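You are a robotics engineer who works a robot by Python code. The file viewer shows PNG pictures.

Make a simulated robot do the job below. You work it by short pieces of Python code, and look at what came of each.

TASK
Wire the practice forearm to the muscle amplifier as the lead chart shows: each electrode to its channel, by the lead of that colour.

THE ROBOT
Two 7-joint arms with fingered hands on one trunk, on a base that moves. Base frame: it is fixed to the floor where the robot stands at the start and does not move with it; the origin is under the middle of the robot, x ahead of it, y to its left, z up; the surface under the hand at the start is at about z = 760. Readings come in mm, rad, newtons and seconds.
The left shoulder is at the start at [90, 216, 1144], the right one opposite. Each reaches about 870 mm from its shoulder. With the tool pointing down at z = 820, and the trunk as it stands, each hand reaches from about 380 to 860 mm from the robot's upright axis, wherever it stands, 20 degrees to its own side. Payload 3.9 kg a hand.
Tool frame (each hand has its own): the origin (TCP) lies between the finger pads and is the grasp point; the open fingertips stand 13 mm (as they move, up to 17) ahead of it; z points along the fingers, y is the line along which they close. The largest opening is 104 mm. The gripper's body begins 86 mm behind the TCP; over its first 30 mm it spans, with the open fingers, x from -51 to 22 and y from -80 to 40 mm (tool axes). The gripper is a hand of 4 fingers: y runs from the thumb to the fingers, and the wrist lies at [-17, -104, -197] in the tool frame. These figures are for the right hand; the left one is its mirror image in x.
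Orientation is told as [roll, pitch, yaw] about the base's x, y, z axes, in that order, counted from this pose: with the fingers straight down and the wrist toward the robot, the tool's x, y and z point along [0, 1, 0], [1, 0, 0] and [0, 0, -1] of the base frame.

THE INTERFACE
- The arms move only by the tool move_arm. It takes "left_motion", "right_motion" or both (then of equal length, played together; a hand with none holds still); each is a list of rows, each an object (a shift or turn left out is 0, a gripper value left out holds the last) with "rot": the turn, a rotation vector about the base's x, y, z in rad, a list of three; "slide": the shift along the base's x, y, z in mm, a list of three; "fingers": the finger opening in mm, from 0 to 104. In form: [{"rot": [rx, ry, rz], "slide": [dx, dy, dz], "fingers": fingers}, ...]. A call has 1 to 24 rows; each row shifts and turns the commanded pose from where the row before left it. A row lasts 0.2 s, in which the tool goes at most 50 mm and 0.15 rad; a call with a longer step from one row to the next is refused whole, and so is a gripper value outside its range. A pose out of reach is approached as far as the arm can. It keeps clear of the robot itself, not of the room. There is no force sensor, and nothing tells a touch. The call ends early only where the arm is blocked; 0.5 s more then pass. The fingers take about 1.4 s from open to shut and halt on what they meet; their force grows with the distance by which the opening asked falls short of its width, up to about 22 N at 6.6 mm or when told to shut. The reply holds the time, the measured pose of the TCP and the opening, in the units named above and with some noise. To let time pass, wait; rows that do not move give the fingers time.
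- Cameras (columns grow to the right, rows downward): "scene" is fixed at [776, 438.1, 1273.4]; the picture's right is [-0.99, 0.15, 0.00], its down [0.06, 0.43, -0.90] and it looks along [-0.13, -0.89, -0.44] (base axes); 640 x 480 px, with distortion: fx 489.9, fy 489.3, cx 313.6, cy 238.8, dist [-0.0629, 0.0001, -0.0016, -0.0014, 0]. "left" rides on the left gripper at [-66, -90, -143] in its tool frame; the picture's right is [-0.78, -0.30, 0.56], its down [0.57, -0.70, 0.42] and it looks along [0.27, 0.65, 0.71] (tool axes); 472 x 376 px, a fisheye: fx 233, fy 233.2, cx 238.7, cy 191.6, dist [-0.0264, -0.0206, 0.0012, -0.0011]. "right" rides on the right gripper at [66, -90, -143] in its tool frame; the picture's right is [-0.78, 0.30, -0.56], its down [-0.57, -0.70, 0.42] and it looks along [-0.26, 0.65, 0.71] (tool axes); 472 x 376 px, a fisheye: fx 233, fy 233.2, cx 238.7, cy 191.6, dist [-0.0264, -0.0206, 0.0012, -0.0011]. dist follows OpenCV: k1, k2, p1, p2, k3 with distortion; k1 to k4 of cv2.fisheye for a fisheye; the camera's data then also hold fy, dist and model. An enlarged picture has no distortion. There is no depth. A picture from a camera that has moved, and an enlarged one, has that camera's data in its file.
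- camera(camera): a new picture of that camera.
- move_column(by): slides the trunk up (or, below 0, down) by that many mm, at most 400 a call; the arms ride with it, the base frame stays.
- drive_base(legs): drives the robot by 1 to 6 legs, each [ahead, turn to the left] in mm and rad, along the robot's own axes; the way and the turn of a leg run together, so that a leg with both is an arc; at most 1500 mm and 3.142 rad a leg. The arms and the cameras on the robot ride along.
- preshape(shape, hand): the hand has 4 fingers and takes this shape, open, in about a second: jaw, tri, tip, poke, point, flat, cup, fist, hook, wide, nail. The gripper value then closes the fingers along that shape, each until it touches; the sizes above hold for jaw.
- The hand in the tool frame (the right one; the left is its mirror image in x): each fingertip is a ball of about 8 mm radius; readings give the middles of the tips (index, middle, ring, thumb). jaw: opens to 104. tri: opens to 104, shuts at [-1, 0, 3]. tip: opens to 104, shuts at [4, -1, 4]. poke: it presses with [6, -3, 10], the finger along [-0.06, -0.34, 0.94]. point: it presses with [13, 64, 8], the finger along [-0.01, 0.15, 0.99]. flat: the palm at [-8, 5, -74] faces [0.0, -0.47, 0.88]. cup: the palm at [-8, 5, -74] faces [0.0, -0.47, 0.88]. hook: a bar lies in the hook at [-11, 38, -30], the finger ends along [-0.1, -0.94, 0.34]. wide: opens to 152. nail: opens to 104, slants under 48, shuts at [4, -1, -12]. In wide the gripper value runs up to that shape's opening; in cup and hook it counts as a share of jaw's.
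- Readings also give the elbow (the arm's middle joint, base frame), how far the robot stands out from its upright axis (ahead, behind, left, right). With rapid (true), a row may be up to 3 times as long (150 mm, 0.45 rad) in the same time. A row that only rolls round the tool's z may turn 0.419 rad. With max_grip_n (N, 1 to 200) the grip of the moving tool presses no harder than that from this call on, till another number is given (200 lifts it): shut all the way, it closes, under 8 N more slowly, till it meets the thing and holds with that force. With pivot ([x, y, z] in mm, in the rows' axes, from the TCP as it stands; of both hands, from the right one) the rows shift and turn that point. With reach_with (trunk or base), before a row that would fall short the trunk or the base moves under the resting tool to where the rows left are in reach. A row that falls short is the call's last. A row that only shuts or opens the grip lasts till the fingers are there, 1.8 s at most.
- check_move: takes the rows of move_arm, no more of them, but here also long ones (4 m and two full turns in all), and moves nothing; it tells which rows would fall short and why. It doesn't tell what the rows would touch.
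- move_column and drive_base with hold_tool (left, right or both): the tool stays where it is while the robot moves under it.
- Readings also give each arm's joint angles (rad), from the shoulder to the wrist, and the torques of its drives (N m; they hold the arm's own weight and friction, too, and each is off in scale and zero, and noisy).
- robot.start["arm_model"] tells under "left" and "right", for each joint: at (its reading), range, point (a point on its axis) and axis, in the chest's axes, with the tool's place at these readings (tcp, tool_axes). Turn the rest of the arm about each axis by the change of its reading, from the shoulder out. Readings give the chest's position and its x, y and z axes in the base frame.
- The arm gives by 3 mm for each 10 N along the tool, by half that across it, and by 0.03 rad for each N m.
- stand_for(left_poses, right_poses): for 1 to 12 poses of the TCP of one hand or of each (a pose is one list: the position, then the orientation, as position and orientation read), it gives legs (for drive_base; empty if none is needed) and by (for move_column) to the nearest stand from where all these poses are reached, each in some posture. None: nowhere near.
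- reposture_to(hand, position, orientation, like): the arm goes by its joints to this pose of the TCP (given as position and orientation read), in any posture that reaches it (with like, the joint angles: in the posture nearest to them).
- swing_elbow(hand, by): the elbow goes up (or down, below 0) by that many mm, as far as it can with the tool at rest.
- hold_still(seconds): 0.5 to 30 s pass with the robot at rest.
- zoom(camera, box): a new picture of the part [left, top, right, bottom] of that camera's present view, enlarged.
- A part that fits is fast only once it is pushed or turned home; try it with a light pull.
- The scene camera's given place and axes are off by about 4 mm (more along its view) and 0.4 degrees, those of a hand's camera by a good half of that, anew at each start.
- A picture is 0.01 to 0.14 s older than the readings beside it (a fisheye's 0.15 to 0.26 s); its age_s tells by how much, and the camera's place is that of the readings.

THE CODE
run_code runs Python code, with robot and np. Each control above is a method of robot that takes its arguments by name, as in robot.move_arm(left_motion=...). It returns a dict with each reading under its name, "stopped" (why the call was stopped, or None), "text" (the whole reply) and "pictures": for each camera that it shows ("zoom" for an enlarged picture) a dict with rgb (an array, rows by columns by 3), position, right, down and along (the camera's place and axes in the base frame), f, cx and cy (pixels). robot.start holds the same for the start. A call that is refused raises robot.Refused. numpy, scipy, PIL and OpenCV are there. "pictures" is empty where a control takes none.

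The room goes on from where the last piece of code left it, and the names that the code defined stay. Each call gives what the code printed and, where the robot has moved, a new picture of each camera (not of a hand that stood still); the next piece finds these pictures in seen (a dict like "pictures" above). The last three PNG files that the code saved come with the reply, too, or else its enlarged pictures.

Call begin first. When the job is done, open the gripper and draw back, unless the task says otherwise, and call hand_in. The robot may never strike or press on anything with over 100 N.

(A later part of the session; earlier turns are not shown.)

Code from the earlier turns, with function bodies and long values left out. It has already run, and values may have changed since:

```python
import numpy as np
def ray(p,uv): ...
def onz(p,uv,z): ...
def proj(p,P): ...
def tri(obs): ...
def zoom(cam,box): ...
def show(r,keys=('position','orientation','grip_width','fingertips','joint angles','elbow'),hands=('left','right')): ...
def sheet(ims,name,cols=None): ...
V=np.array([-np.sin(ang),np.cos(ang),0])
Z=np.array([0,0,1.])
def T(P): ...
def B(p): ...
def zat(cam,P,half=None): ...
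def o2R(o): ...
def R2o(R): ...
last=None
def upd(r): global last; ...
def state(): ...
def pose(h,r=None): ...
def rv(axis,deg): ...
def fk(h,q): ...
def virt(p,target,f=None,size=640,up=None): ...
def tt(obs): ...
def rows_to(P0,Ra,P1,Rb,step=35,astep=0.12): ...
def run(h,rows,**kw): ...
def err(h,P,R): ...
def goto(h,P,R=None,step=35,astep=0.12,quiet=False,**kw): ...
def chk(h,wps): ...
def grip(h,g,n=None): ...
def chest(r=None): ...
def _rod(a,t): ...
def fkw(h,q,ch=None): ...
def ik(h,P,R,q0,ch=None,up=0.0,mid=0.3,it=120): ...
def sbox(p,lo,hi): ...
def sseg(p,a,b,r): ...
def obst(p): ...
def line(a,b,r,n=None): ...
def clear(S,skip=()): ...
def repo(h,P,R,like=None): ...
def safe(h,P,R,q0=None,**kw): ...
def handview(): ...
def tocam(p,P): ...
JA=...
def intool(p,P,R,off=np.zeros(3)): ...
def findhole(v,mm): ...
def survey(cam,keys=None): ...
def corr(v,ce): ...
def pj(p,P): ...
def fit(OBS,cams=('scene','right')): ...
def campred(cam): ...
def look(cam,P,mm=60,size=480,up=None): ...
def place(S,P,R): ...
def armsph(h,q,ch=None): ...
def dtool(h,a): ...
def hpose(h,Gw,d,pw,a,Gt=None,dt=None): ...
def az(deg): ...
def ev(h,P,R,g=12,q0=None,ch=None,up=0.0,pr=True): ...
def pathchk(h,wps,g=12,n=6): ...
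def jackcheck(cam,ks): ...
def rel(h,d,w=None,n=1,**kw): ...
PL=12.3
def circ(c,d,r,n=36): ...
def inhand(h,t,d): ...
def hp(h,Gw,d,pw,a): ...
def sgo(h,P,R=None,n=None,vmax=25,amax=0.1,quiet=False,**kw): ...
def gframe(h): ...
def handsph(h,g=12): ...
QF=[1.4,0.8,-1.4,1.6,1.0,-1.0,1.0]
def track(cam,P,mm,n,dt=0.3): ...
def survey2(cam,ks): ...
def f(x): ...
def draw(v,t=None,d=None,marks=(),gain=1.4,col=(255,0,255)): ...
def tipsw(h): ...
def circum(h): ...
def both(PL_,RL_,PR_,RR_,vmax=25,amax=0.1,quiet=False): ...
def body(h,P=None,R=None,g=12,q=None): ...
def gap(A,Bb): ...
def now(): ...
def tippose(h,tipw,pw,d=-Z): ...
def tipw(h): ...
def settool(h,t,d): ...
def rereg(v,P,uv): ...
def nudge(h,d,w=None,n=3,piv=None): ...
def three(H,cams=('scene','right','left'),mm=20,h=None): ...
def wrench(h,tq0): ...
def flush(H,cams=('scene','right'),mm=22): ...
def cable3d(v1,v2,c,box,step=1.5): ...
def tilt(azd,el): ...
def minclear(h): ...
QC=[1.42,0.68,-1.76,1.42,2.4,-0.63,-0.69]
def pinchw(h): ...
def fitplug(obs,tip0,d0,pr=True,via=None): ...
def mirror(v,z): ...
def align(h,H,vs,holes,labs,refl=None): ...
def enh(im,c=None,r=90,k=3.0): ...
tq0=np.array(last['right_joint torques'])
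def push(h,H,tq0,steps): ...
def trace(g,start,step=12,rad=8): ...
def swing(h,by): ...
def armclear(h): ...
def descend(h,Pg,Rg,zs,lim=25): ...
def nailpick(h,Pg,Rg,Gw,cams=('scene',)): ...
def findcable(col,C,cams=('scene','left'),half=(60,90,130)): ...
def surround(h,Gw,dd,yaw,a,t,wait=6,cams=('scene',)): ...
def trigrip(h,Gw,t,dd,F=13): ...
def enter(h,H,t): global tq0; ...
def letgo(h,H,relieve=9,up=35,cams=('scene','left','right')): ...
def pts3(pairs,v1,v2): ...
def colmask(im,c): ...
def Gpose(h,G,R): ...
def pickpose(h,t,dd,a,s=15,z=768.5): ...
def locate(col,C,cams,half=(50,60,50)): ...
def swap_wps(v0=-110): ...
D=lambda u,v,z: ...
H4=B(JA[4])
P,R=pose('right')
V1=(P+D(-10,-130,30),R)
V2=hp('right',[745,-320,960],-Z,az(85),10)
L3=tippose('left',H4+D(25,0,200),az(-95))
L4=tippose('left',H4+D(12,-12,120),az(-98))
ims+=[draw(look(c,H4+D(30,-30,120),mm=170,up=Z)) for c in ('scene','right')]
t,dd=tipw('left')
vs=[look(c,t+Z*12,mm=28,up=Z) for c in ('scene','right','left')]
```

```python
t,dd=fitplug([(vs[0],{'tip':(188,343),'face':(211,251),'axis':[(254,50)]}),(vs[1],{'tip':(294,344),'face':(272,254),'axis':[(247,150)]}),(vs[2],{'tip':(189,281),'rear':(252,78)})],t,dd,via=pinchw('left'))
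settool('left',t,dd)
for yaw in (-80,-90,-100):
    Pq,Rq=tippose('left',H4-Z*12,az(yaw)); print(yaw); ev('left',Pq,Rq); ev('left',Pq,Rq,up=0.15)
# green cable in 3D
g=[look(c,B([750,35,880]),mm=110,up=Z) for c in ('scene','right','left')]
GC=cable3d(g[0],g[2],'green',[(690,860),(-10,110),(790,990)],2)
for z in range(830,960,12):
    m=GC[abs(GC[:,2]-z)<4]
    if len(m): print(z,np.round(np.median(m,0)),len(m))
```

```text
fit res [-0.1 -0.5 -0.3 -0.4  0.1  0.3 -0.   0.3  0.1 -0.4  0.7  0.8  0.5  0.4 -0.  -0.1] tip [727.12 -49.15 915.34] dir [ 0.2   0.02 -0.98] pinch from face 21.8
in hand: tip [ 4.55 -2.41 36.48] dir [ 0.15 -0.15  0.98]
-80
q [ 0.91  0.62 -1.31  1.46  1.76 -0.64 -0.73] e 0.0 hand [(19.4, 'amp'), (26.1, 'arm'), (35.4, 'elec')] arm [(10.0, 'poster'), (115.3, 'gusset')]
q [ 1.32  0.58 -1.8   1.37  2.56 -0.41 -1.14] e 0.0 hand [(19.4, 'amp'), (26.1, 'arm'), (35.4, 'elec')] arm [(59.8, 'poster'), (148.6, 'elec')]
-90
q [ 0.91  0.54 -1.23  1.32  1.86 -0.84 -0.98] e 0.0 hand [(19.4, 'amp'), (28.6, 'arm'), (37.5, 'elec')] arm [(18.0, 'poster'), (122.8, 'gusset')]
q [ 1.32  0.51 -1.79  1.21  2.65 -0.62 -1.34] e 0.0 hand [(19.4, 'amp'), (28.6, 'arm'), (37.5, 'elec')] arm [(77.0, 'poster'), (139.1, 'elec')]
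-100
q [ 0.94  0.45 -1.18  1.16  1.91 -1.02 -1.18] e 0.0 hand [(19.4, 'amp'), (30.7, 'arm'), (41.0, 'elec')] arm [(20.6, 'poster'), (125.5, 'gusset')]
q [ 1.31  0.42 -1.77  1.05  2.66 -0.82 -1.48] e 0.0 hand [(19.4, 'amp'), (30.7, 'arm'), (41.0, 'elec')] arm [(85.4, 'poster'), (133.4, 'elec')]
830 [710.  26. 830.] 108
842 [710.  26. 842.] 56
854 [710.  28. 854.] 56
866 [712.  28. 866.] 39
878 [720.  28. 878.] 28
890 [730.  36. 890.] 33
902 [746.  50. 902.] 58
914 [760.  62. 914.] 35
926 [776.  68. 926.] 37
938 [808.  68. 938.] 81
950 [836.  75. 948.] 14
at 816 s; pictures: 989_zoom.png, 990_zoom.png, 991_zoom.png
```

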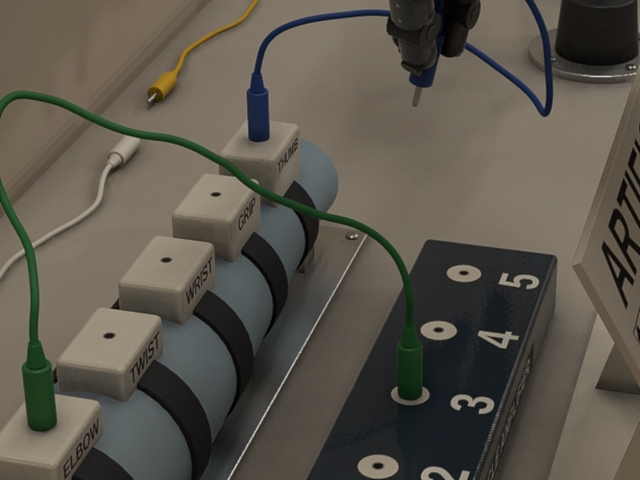

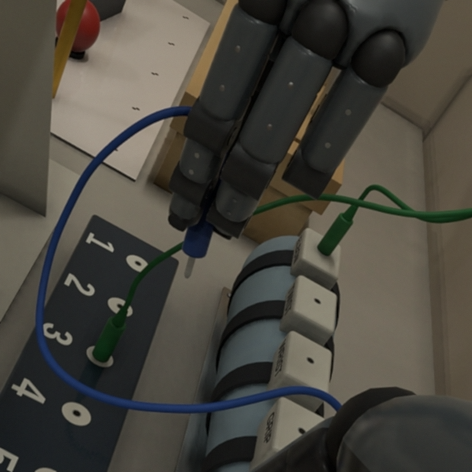

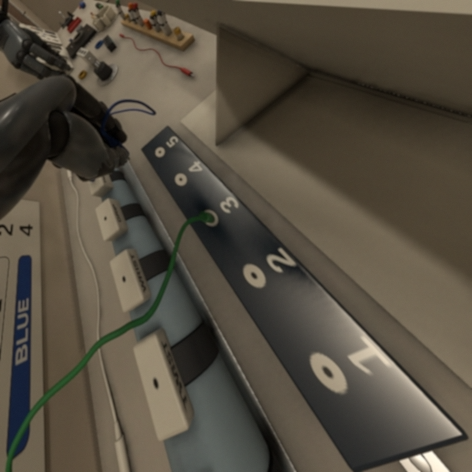

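```python
S,_=handsph('left',12); print(type(S),np.shape(S),S[:2])
def cabgap(h,P,R,pts,g=12):
    S=np.array(place(handsph(h,g)[0],P,R)); W=np.array([B(p) for p in pts[::3]])
    d=np.linalg.norm(S[:,None,:3]-W[None],axis=2)-S[:,3:4]; i,j=np.unravel_index(d.argmin(),d.shape); return round(d.min(),1),T(W[j])
try:
  for yaw in (-70,-80,-90,-100):
    Pq,Rq=tippose('left',H4-Z*12,az(yaw)); print(yaw,cabgap('left',Pq,Rq,GC))
except Exception as e: print(e)
swing('left',60)
```

```text
<class 'numpy.ndarray'> (92, 4) [[ -8.8  23.   -9.   10. ]
 [ -9.2  25.  -15.   10. ]]
-70 (np.float64(4.6), array([712.,  24., 862.]))
-80 (np.float64(-0.8), array([752.,  58., 912.]))
-90 (np.float64(-3.3), array([752.,  58., 912.]))
-100 (np.float64(-11.2), array([792.,  68., 938.]))
left elbow [ 556.85  327.21 1291.6 ] [1.452, 0.759, -1.621, 1.667, 2.15, -0.59, -0.932] (68.0, 'poster')
at 817 s; pictures: scene
```

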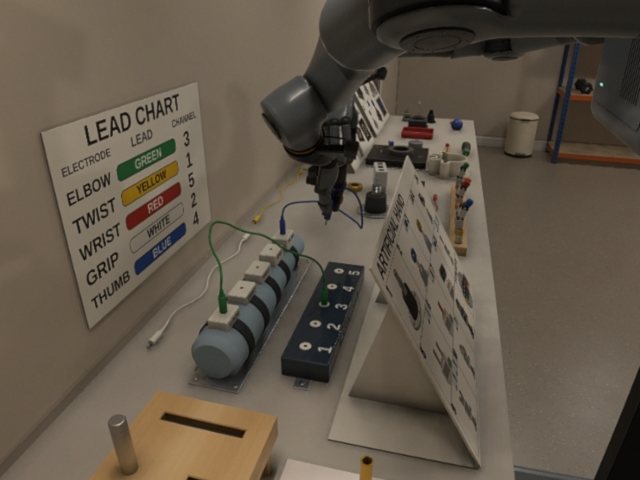

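```python
YAW=-82
for dz in (80,45,16):
    Pq,Rq=tippose('left',H4+Z*dz,az(YAW)); w,e=pathchk('left',[(Pq,Rq)])
    if w[1][0]<35: swing('left',40); w,e=pathchk('left',[(Pq,Rq)])
    if min(w)[0]<20: print('halt'); break
    sgo('left',Pq,Rq,vmax=10); print(minclear('left'),armclear('left'))
upd(robot.hold_still(seconds=1))
vs=three(H4,('scene','right','left'),mm=28,h='left')
```

```text
path: hand (36.9, 'poster') arm (90.6, 'poster') ik 0.0 q [ 1.26  0.79 -1.53  1.66  2.05 -0.55 -0.68]
left at [712.27 -33.11 910.6 ] err [-1.52  0.04  1.91] 0.49 elbow [ 551.97  335.55 1270.  ] q [1.389, 0.778, -1.667, 1.648, 2.244, -0.485, -0.791]
(36.3, 'poster') (96.5, 'poster')
path: hand (23.1, 'poster') arm (68.5, 'poster') ik 0.0 q [ 1.2   0.74 -1.53  1.6   2.04 -0.54 -0.74]
left at [710.81 -32.77 878.4 ] err [-0.06 -0.3  -0.89] 0.35 elbow [ 548.36  330.35 1243.9 ] q [1.307, 0.73, -1.646, 1.574, 2.222, -0.49, -0.836]
(23.8, 'poster') (77.4, 'poster')
path: hand (23.5, 'poster') arm (50.1, 'poster') ik 0.0 q [ 1.14  0.69 -1.51  1.52  2.02 -0.55 -0.79]
left at [709.16 -33.5  847.3 ] err [1.59 0.42 1.21] 0.49 elbow [ 550.99  320.91 1224.9 ] q [1.244, 0.667, -1.646, 1.489, 2.211, -0.482, -0.883]
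(28.5, 'poster') (60.5, 'poster')
at 823 s; pictures: scene, left, a.png
```

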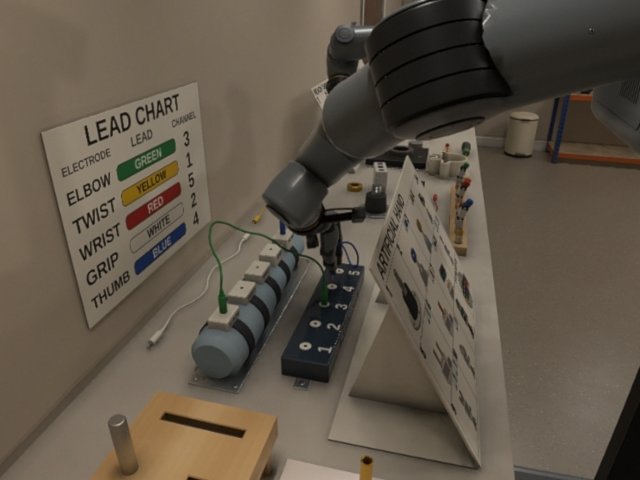

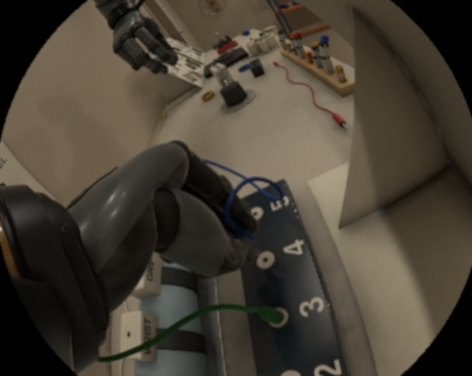

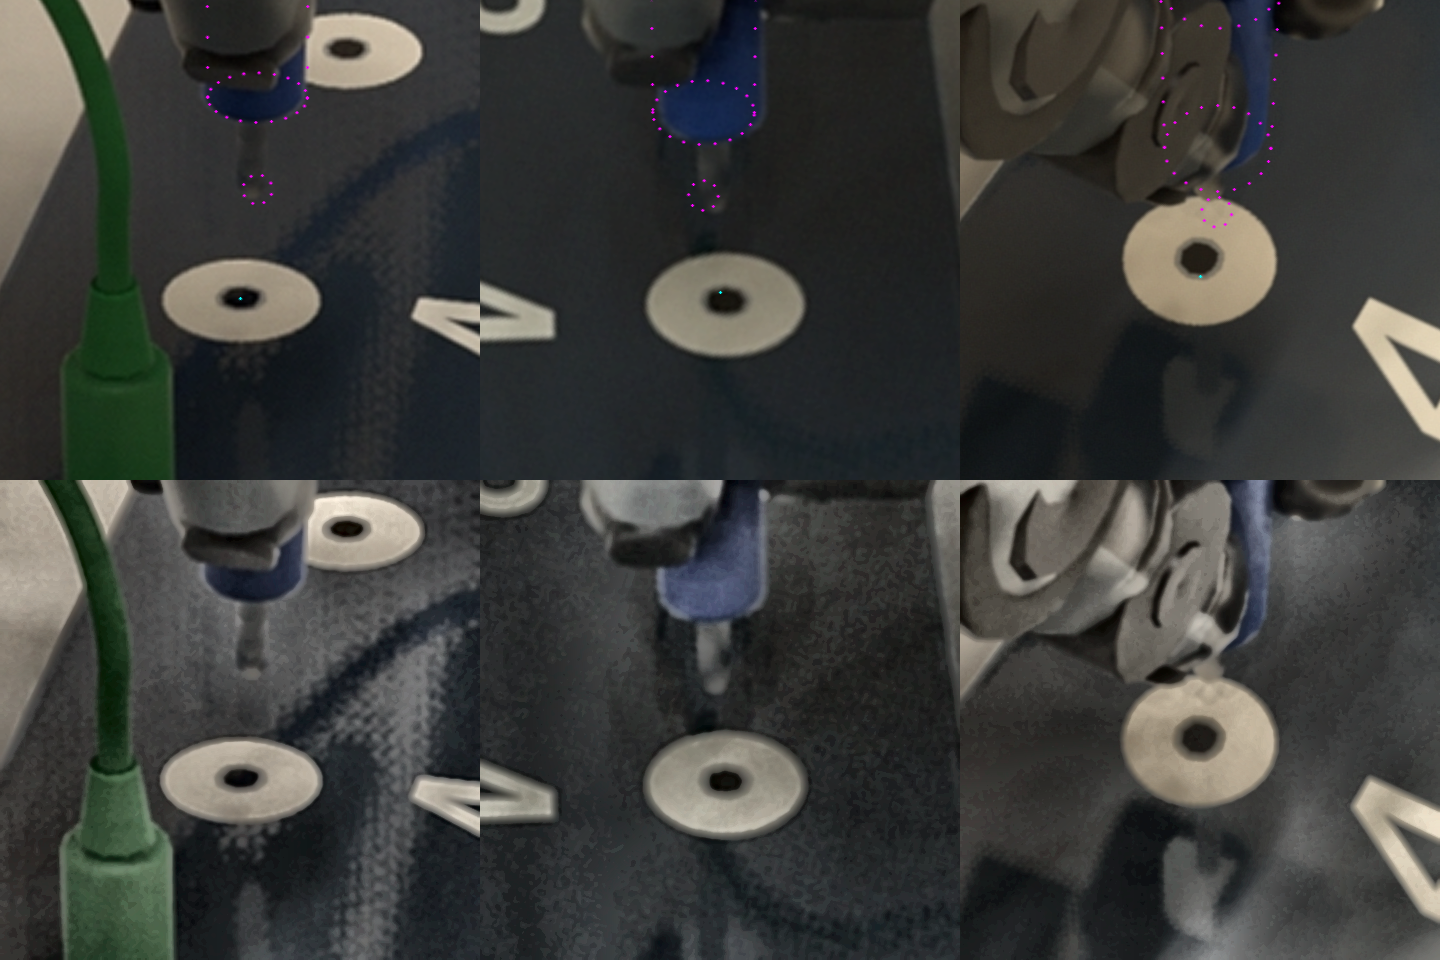

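```python
t,dd=align('left',H4,vs,[(241,298),(245,300),(239,258)],[{'tip':(251,186),'face':(255,97)},{'tip':(235,199),'face':(232,111)},{'tip':(248,187)}])
e=H4+Z*5.5-t; nudge('left',e,n=4); upd(robot.hold_still(seconds=1))
vs=three(H4,('scene','right','left'),mm=20,h='left')
```

```text
fit res [-0.  -0.1 -0.1 -0.2  0.  -0.  -0.   0.3  0.   0.2  0.2  0.3] tip [709.08 -36.28 811.36] dir [ 0.03 -0.01 -1.  ] pinch from face 21.3
tip-hole [-1.14 -0.09 15.55] tilt [ 1.62 -0.39]
in hand: tip [ 5.31 -2.38 35.87] dir [ 0.18 -0.13  0.98]
moved [ 2.21  1.19 -7.2 ] asked [  1.14   0.09 -10.05]
at 825 s; pictures: scene, left, a.png
```

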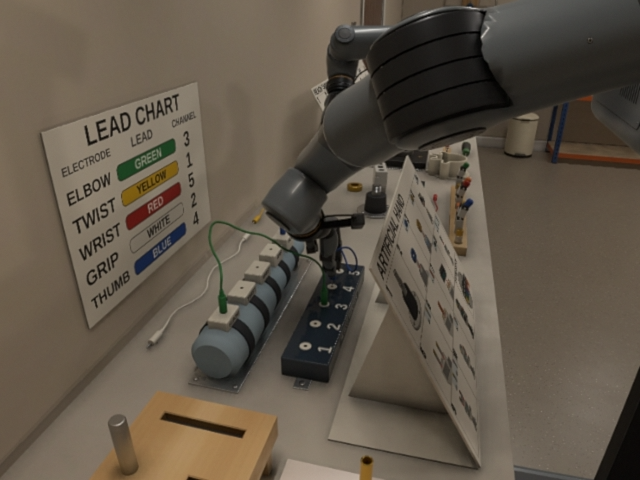

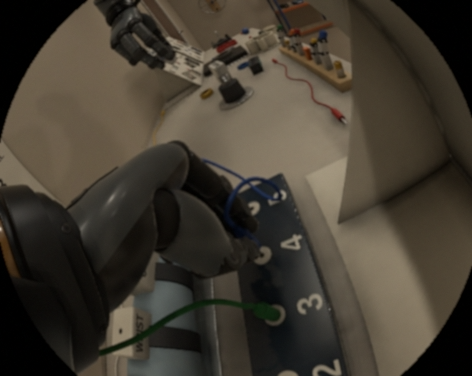

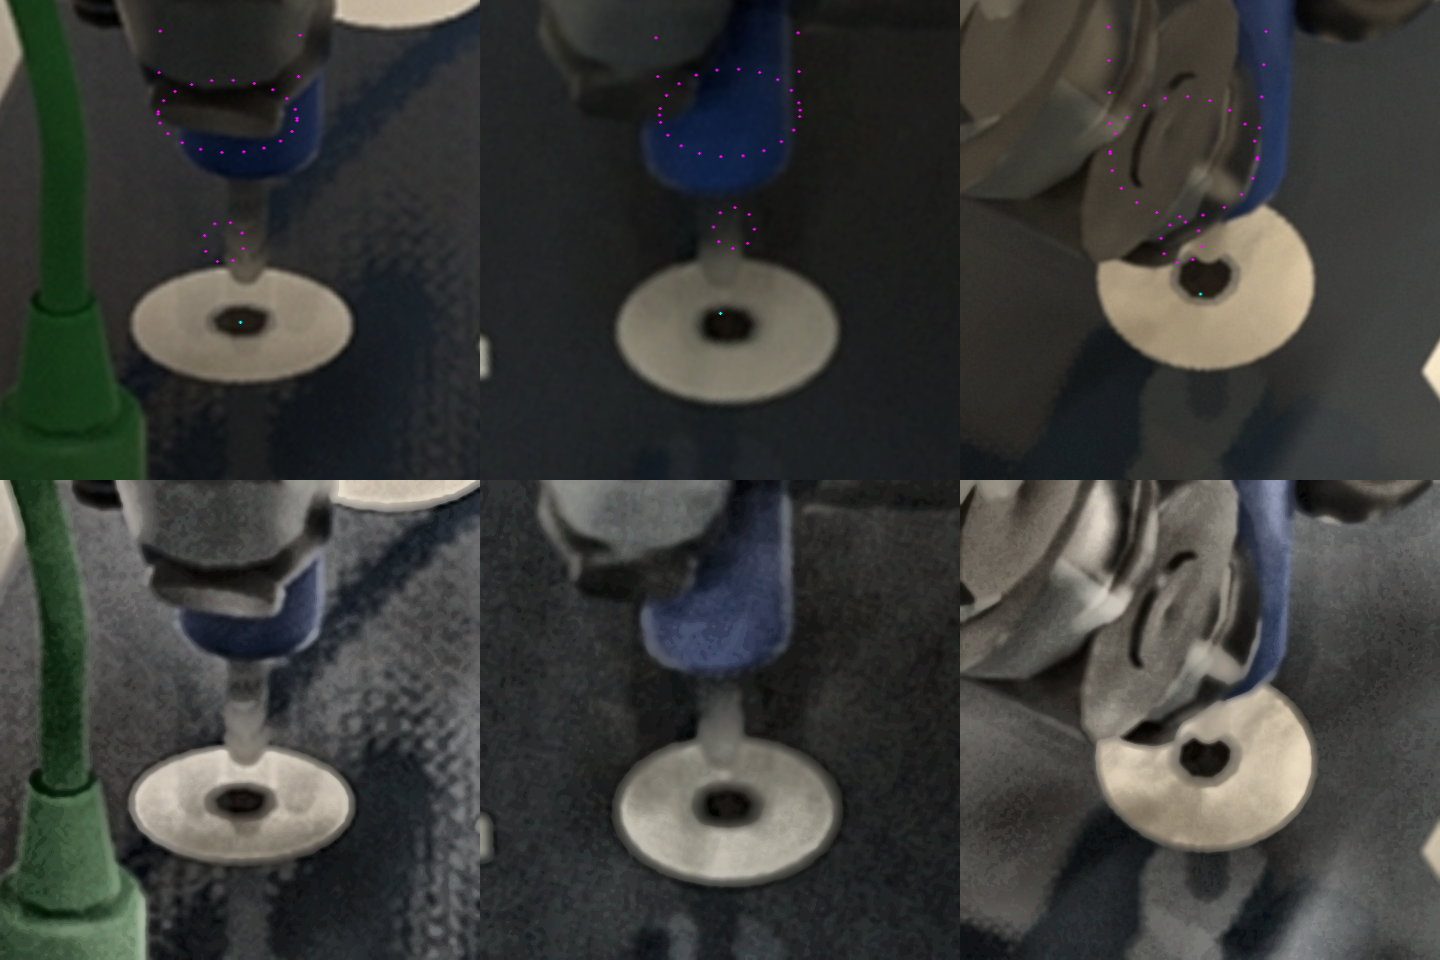

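```python
t,dd=align('left',H4,vs,[(241,321),(247,326),(245,278)],[{'tip':(245,264),'face':(250,142)},{'tip':(240,270),'face':(236,150)},{'tip':(249,245)}])
print(enter('left',H4,t))
sheet(flush(H4,('scene','right','left')),'a.png')
```

```text
fit res [ 0.1  0.  -0.2 -0.2 -0.  -0.1  0.2  0.2 -0.   0.1  0.4  0.1] tip [709.63 -35.74 801.71] dir [ 0.   -0.01 -1.  ] pinch from face 23.7
tip-hole [-0.6   0.45  5.91] tilt [ 0.21 -0.85]
in hand: tip [ 3.88 -2.29 38.61] dir [ 0.15 -0.12  0.98]
moved [ 1.29 -0.2  -2.5 ] asked [ 0.6  -0.45  0.  ]
asked 9.406622714537775 tip [ 0.09  0.86 -4.39] F [-0.43 -0.36  2.85] [[-8.9, 11.1, 5.0], [11.5, 3.1, 1.8], [-1.1, -8.7, 2.8]]
(np.float64(-4.393377285462179), np.float64(2.851644054982238))
at 829 s; pictures: scene, left, a.png
```

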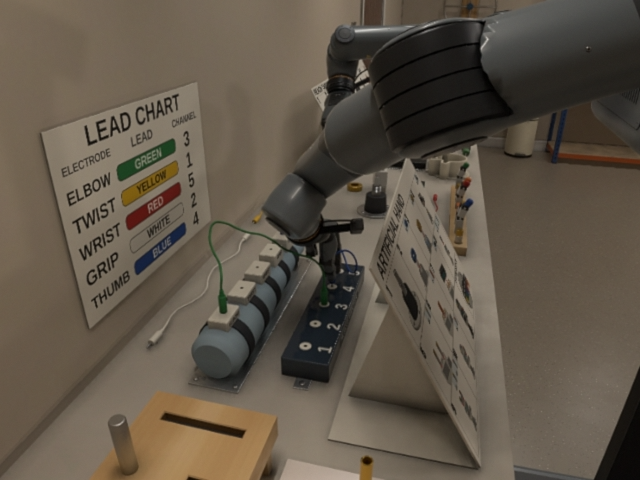

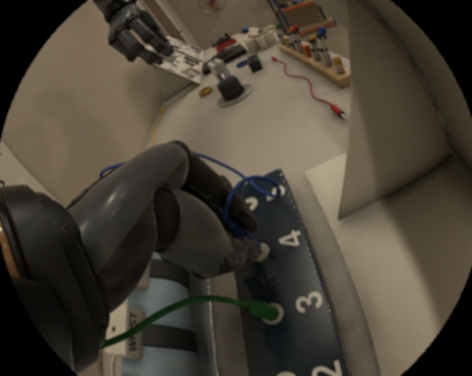

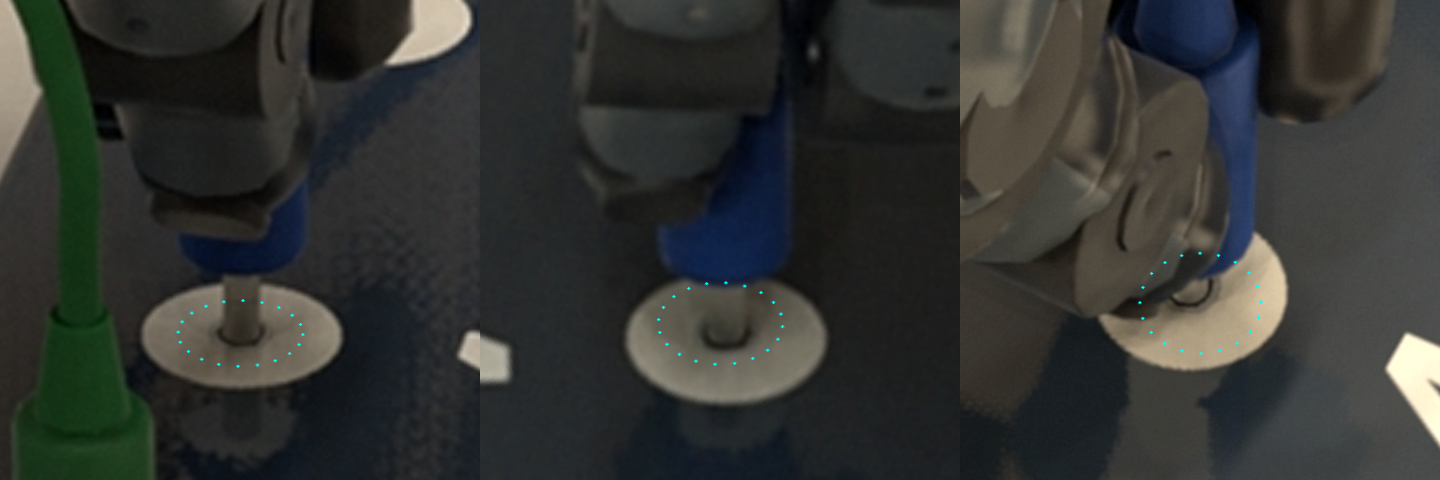

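```python
push('left',H4,tq0,[4,4,3,3,3]); print(minclear('left'))
sheet(flush(H4,('scene','right','left')),'a.png')
```

```text
asked 4 tip [ 0.48 -0.5  -8.09] F [ 0.13 -0.68  2.41] [[-8.9, 11.1, 5.0], [11.3, 2.1, 1.2], [1.0, -8.7, 1.8]]
asked 4 tip [  0.5   -2.1  -10.09] F [-0.67  0.56  6.64] [[-8.9, 11.1, 5.0], [11.0, 0.7, 0.9], [1.4, -8.6, 2.0]]
asked 3 tip [ -0.01  -1.55 -11.58] F [ 0.5  -1.26  7.65] [[-8.9, 11.1, 5.0], [11.0, 0.7, 0.9], [1.4, -8.6, 2.0]]
asked 3 tip [ -0.65  -0.85 -14.58] F [-0.23 -0.41  7.27] [[-8.9, 11.1, 5.0], [11.0, 0.7, 0.9], [1.4, -8.6, 2.0]]
asked 3 tip [  0.5   -0.66 -16.38] F [-1.22  0.15 10.53] [[-8.9, 11.1, 5.0], [11.0, 0.7, 0.9], [1.4, -8.6, 2.0]]
(16.8, 'amp')
at 836 s; pictures: scene, left, a.png
```

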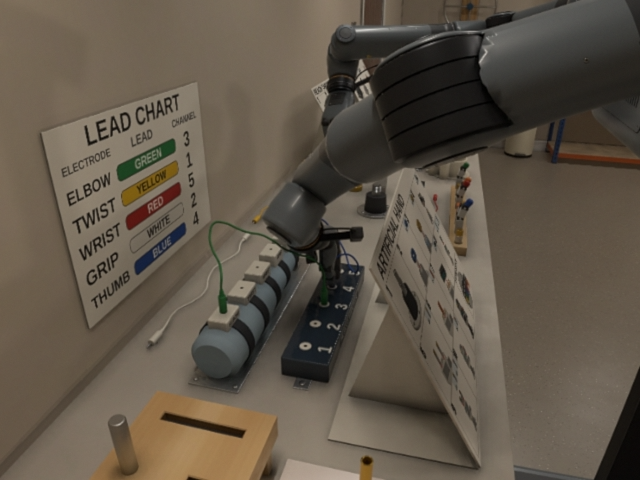

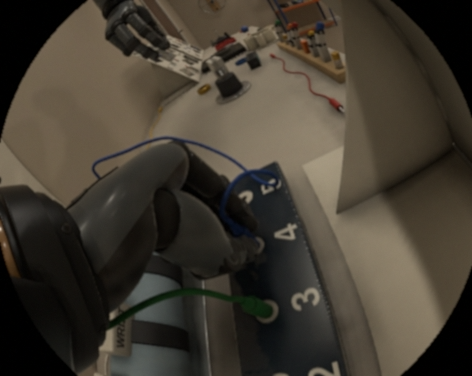

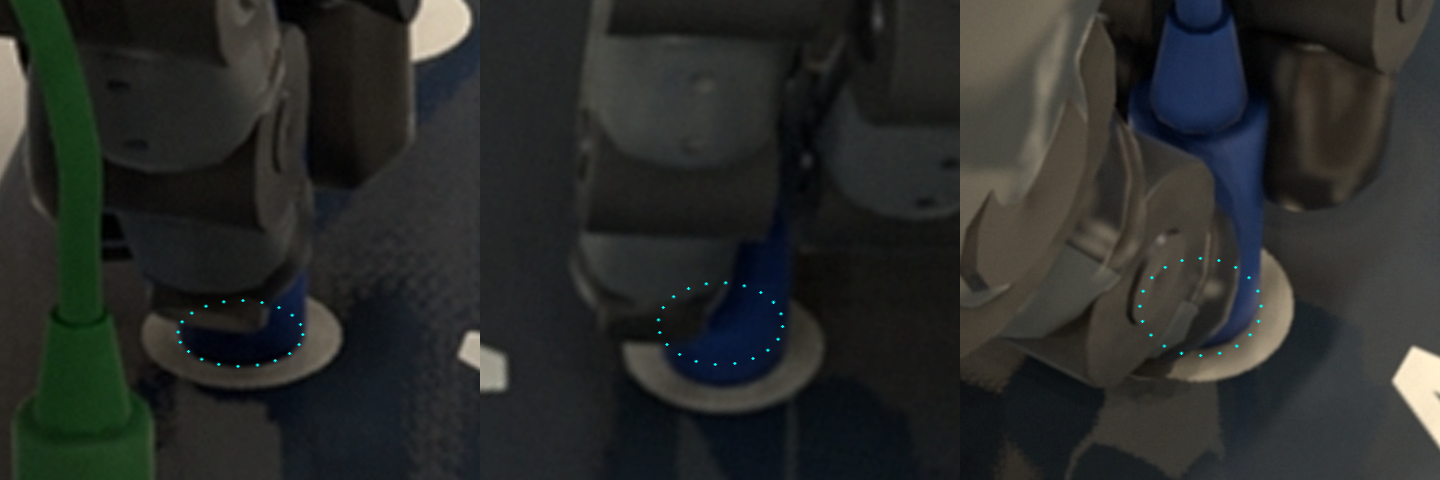

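```python
push('left',H4,tq0,[2.5]); letgo('left',H4,relieve=9)
```

```text
asked 2.5 tip [ -0.08  -0.81 -16.18] F [-1.7   1.96 14.76] [[-8.9, 11.1, 5.0], [11.0, 0.7, 0.9], [0.8, -7.3, 2.6]]
asked -9 tip [ -0.79  -0.38 -16.29] F [-0.06  0.01 -2.11] [[-8.4, 11.6, 5.2], [11.0, 0.7, 0.9], [0.8, -7.3, 2.6]]
left grip 29.1 [[-8.9, 22.2, 4.8], [10.8, 21.9, 3.3], [30.1, -6.7, -53.6], [0.7, -21.8, 2.2]]
left at [712.51 -33.66 853.8 ] err [-0.93  1.12  1.2 ] 0.0 elbow [ 552.49  322.23 1230.1 ] q [1.257, 0.672, -1.646, 1.494, 2.215, -0.485, -0.876]
(28.6, 'poster')
at 843 s; pictures: scene, left, a.png
```

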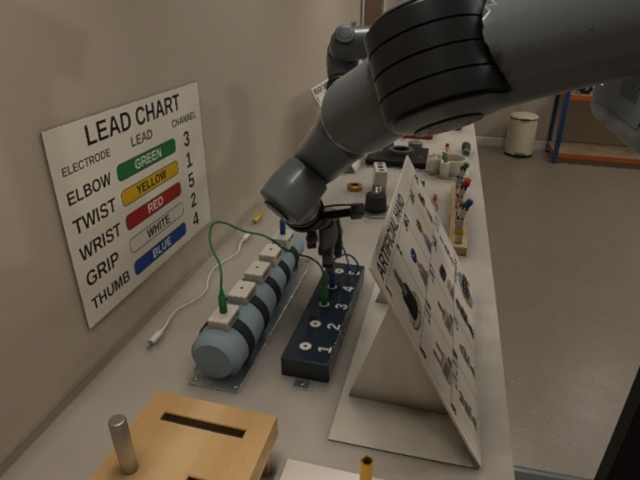

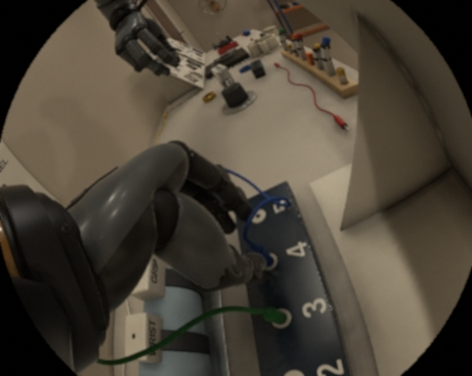

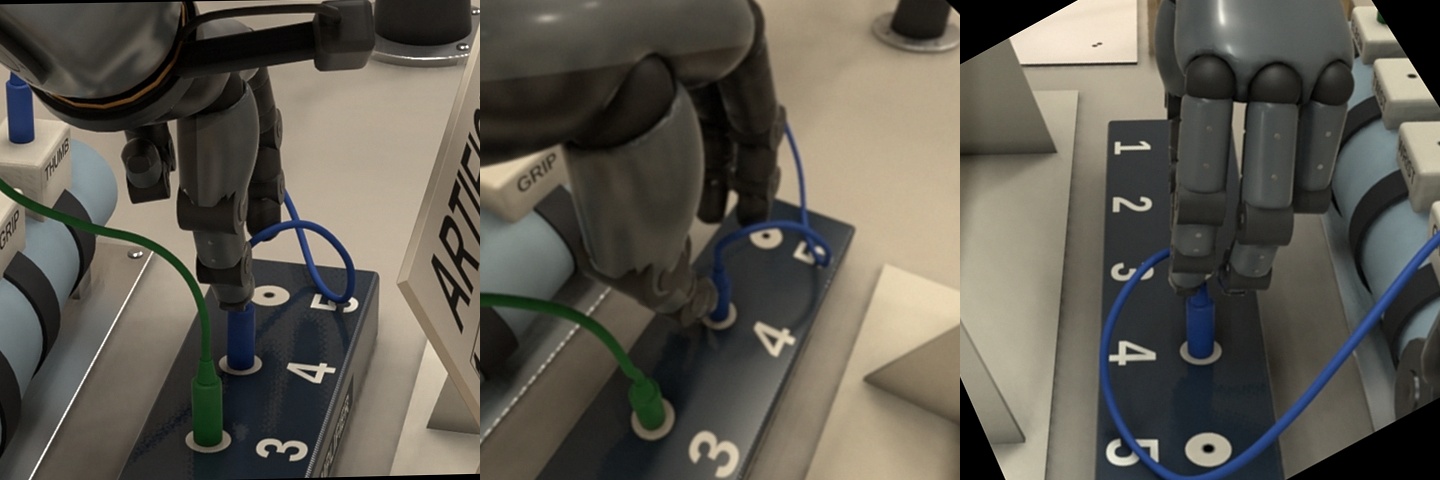

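```python
P,R=pose('left'); sgo('left',P+D(4,0,40),vmax=10)
ims=[draw(look(c,H4+Z*70,mm=120,up=Z)) for c in ('scene','right')]
print(minclear('left')); sheet(ims,'a.png')
```

```text
left at [715.74 -33.55 894.1 ] err [ 0.77 -0.11 -0.3 ] 0.15 elbow [ 548.88  332.66 1259.  ] q [1.339, 0.735, -1.653, 1.578, 2.229, -0.497, -0.812]
(31.8, 'poster')
at 844 s; pictures: scene, left, a.png
```

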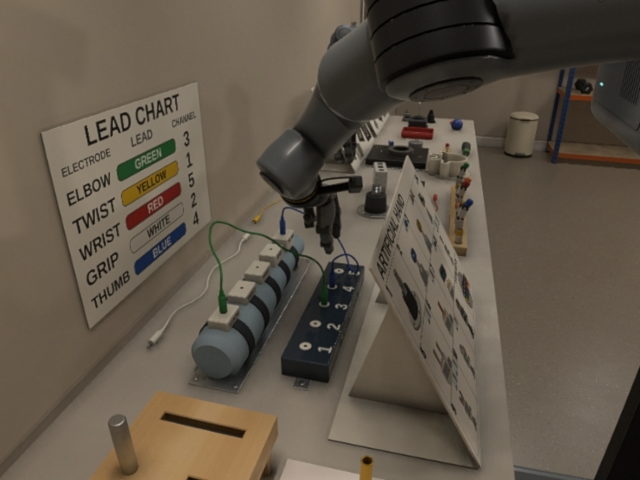

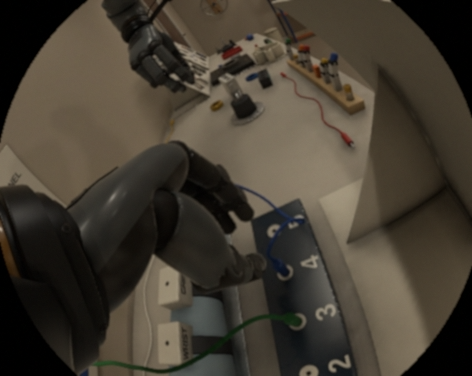

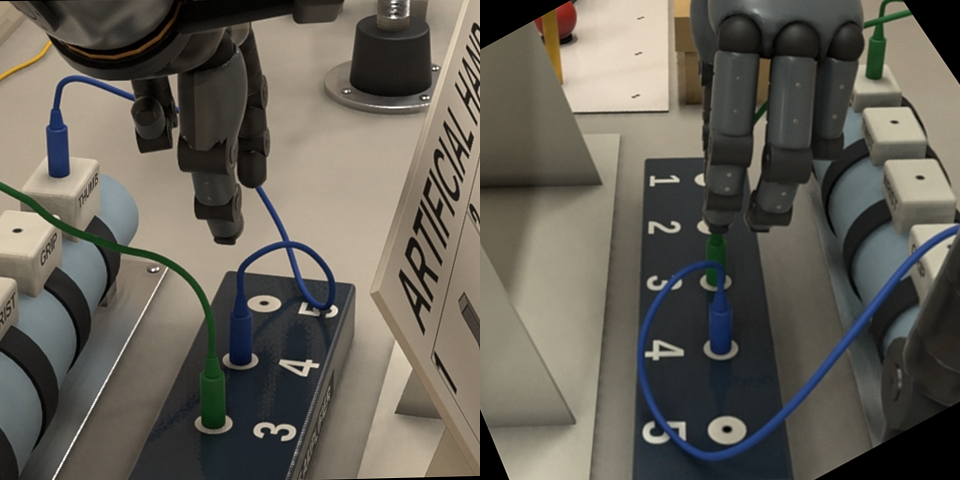

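```python
P,R=pose('left'); sgo('left',P+D(15,0,110),vmax=20)
Lp=hp('left',[790,60,1130],-Z,az(-55),5); pathchk('left',[Lp],28); sgo('left',*Lp)
ims=[flush(B(JA[k]),('scene',))[0] for k in ('ELBOW',3,'THUMB',4)]
sheet(ims,'a.png',4)
Rv=hp('right',[880,-290,930],-Z,az(20),0); pathchk('right',[Rv],28); sgo('right',*Rv)
vs=[look(c,B([965,-270,765]),mm=110,up=Z) for c in ('scene','right','left')]
sheet([draw(v) for v in vs],'b.png')
```

```text
left at [ 730.29  -33.59 1002.5 ] err [0.45 0.04 1.6 ] 0.0 elbow [ 546.73  344.72 1320.2 ] q [1.517, 0.859, -1.599, 1.691, 2.279, -0.609, -0.688]
path: hand (123.3, 'poster') arm (191.3, 'poster') ik 0.0 q [ 1.79  1.14 -1.66  1.85  1.99 -0.7  -0.  ]
left at [ 788.37   61.05 1135.5 ] err [ 0.06 -0.32 -1.61] 0.52 elbow [ 491.11  371.03 1435.3 ] q [1.972, 1.105, -1.878, 1.819, 2.189, -0.607, -0.117]
path: hand (77.1, 'wall') arm (176.0, 'poster') ik 0.0 q [ 0.78  1.07 -0.96  1.5   1.12 -0.75  0.29]
right at [ 879.   -289.35  934.6 ] err [-0.82 -0.04 -0.8 ] 0.24 elbow [ 450.19 -436.9  1186.5 ] q [0.764, 1.059, -0.934, 1.506, 1.103, -0.761, 0.279]
at 853 s; pictures: scene, right, left, a.png, b.png
```

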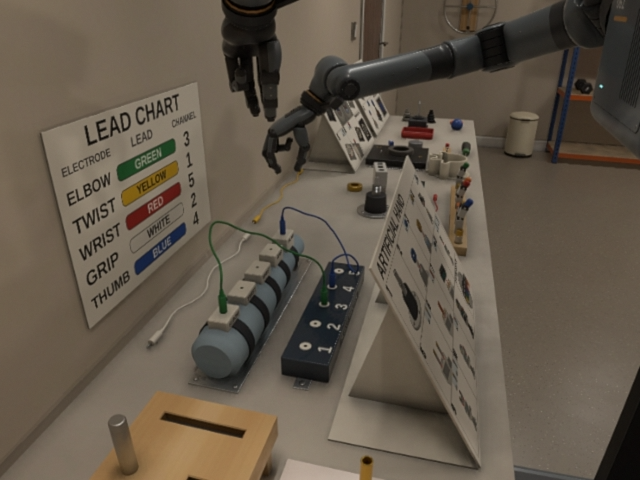

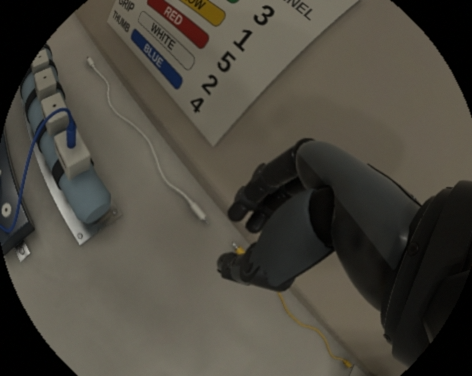

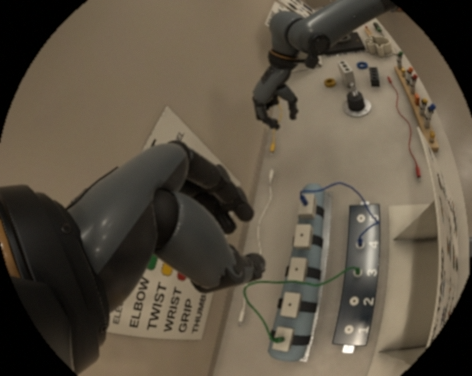

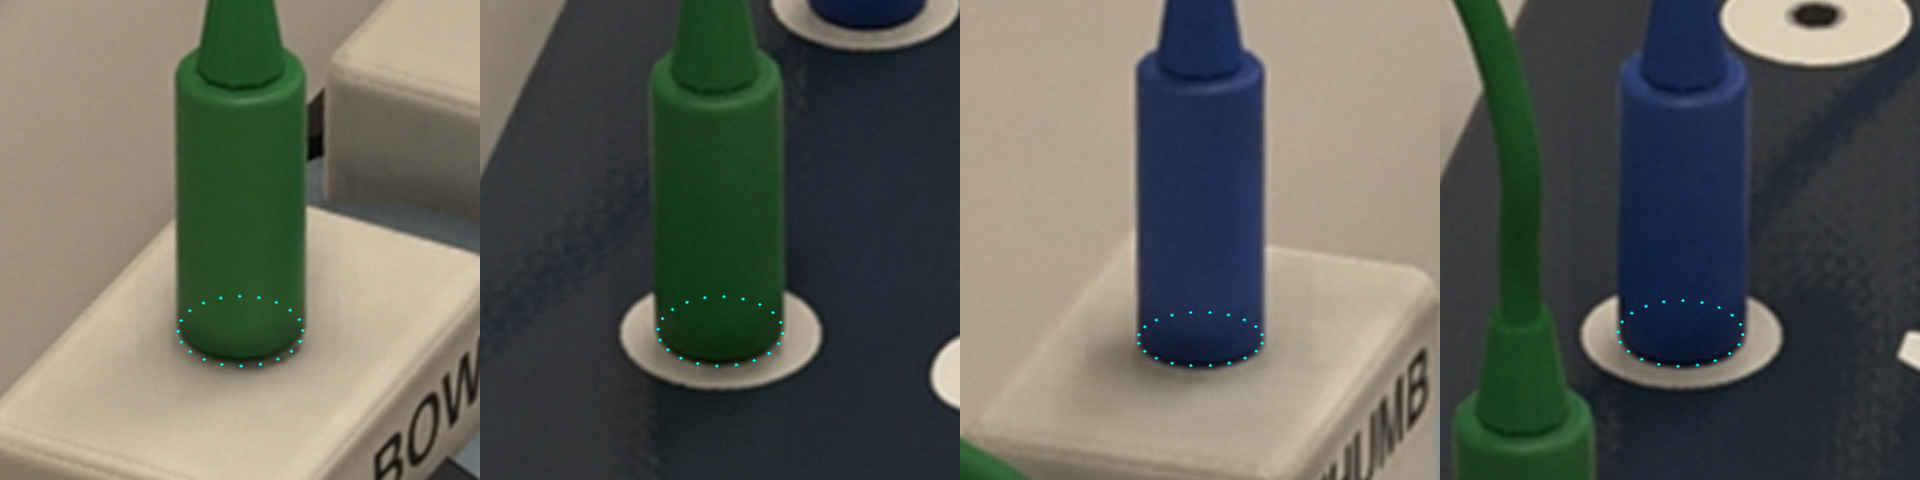

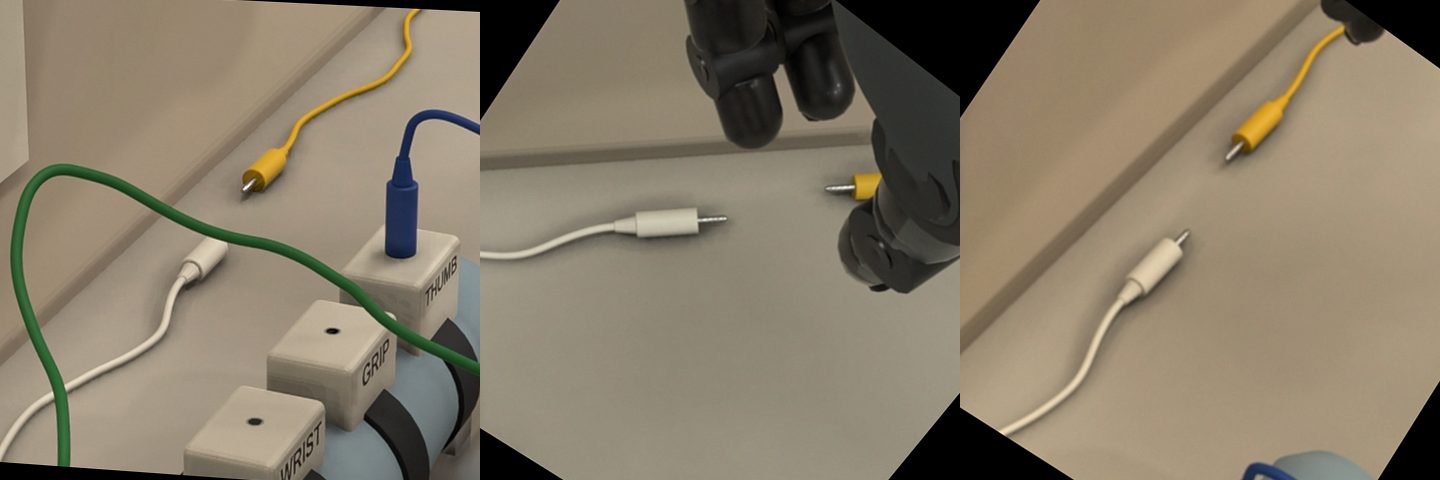

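```python
tw,dw=fitplug([(vs[1],{'tip':(243,218),'face':(216,221),'rear':(157,224),'relief':(135,227)}),(vs[2],{'tip':(227,233),'face':(214,247),'rear':(176,283)}),(vs[0],{'rear':(190,271),'relief':(180,283)})],B([972,-270,766]),-V)
ty,dy=fitplug([(vs[1],{'tip':(349,189),'face':(376,188)}),(vs[2],{'tip':(269,158),'face':(283,143),'rear':(315,111)}),(vs[0],{'tip':(245,192),'face':(254,180),'rear':(277,159)})],B([981,-325,766]),V)
for v,pts in ((vs[1],[(20,168),(20,155),(200,157),(200,144)]),(vs[2],[(100,245),(85,243),(250,100),(240,95)]),(vs[0],[(100,268),(90,262),(300,85)])):
    print([T(onz(v,p,759.5))[:2].round(0).tolist() for p in pts])
w=[look(c,B([1000,-230,762]),mm=35,up=Z) for c in ('scene','right','left')]
sheet([draw(v,None,None,[B([u,-230,759.5]) for u in (990,995,1000,1005,1010)]+[B([1007,-230,z]) for z in (770,780)],gain=1.7) for v in w],'a.png')
```

```text
fit res [-0.2  2.1  0.   1.1  0.1  1.4  0.2  1.  -0.7 -2.  -1.4 -0.6 -0.6 -0.2 -0.7 -0.2 -0.5 -1. ] tip [ 974.69 -271.96  764.59] dir [ 0.01 -1.    0.  ] 
fit res [-0.3  2.6 -0.6  1.7 -0.5 -1.8  0.  -1.1  0.2 -0.6 -1.3 -0.7 -0.3  0.3 -0.2  0.3] tip [ 986.96 -323.33  763.83] dir [ 0.03  1.   -0.01] 
[[1019.0, -166.0], [1027.0, -166.0], [1018.0, -254.0], [1026.0, -255.0]]
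[[1018.0, -234.0], [1025.0, -231.0], [1019.0, -353.0], [1025.0, -353.0]]
[[1016.0, -228.0], [1023.0, -232.0], [1017.0, -469.0]]
at 853 s; pictures: a.png
```

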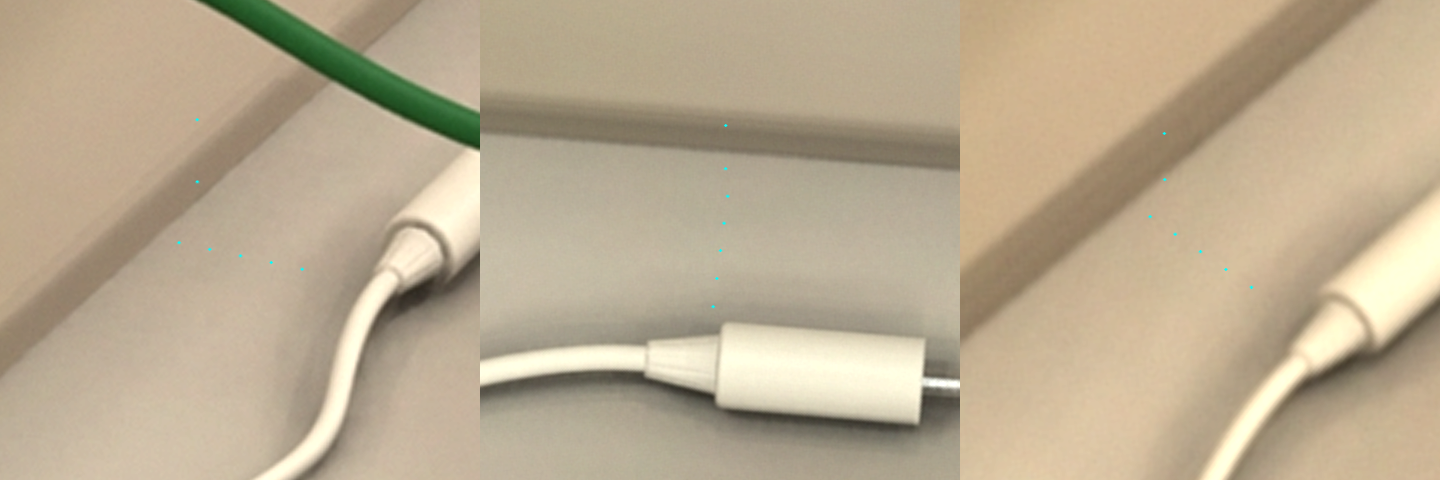

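```python
w=[look(c,B([1012,-150,810]),mm=60,up=Z) for c in ('scene','right','left')]
sheet([draw(v,gain=1.7) for v in w],'a.png')
```

```text
at 853 s; pictures: a.png
```

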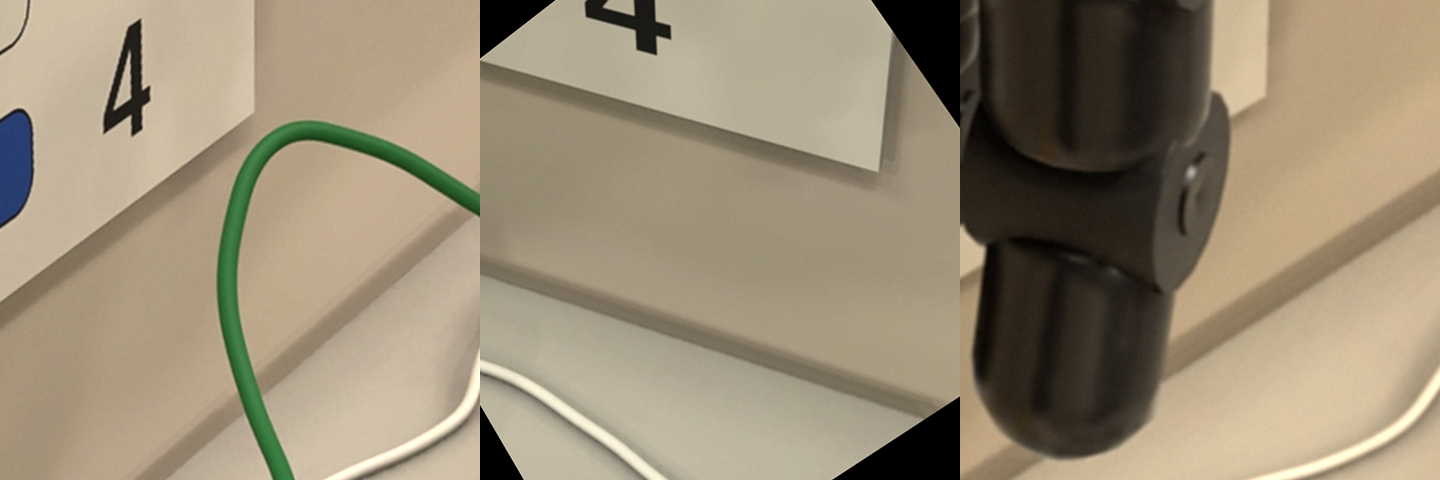

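```python
print(tt([(w[0],(254,112)),(w[1],(397,171)),(w[2],(306,97))]))
```

```text
(array([1027.  , -183.18,  829.8 ]), array([1.01, 2.5 , 1.6 ]))
at 853 s; pictures: none, as the robot has not moved
```

```python
_obst_old=obst
def obst(p):
    o=_obst_old(p); o['wall']=1026-p[:,0]; return o
print(last['chest_position'] if 'chest_position' in last else [k for k in last if 'chest' in k])
def rakepose(C,yaw=0,g=80,back=17,z=774.5):
    P,R=hp('right',[0,0,0],-Z,az(yaw),0); o=(g-12)/2
    tipmid=np.array([-1.0,13.4+o,4.1]); W=C+az(yaw)*back; Pq=W-R@tipmid; Pq[2]=z; return Pq,R
Cw=tw-dw*(PL+15); Cy=ty-dy*(PL+15); print(T(Cw),T(Cy))
for C_ in (Cw,Cy):
    Pq,Rq=rakepose(C_); ev('right',Pq,Rq,g=80); chk('right',[(Pq+Z*60,Rq),(Pq,Rq)])
```

```text
['chest position', 'chest axes']
[ 974.49 -244.66  764.5 ] [ 986.18 -350.62  764.15]
q [ 0.92  0.38 -1.13  0.52  0.86 -0.48  0.57] e 0.0 hand [(12.5, 'table'), (16.3, 'wall'), (58.2, 'elec')] arm [(68.2, 'elec'), (72.9, 'poster')]
every row is in reach
right fingertips at the last pose, as now bent (base frame): [[789.0, -603.0, 770.0], [781.0, -622.0, 770.0], [747.0, -627.0, 828.0], [745.0, -593.0, 771.0]]
q [ 0.98  0.45 -1.35  0.35  1.63 -0.39  0.01] e 47.9 hand [(4.6, 'wall'), (12.8, 'table'), (141.3, 'arm')] arm [(115.0, 'poster'), (144.5, 'arm')]
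right hand would fall short: row 2 (row 2: the arm is stretched; short by 41.0 mm and 0.0 rad; the last pose is in reach with the trunk moved by -50.0 mm; with reach_with the robot looks for a place from which the rows are in reach)
right fingertips at the last pose, as now bent (base frame): [[757.0, -705.0, 770.0], [749.0, -724.0, 770.0], [715.0, -729.0, 828.0], [713.0, -695.0, 771.0]]
at 853 s; pictures: scene
```

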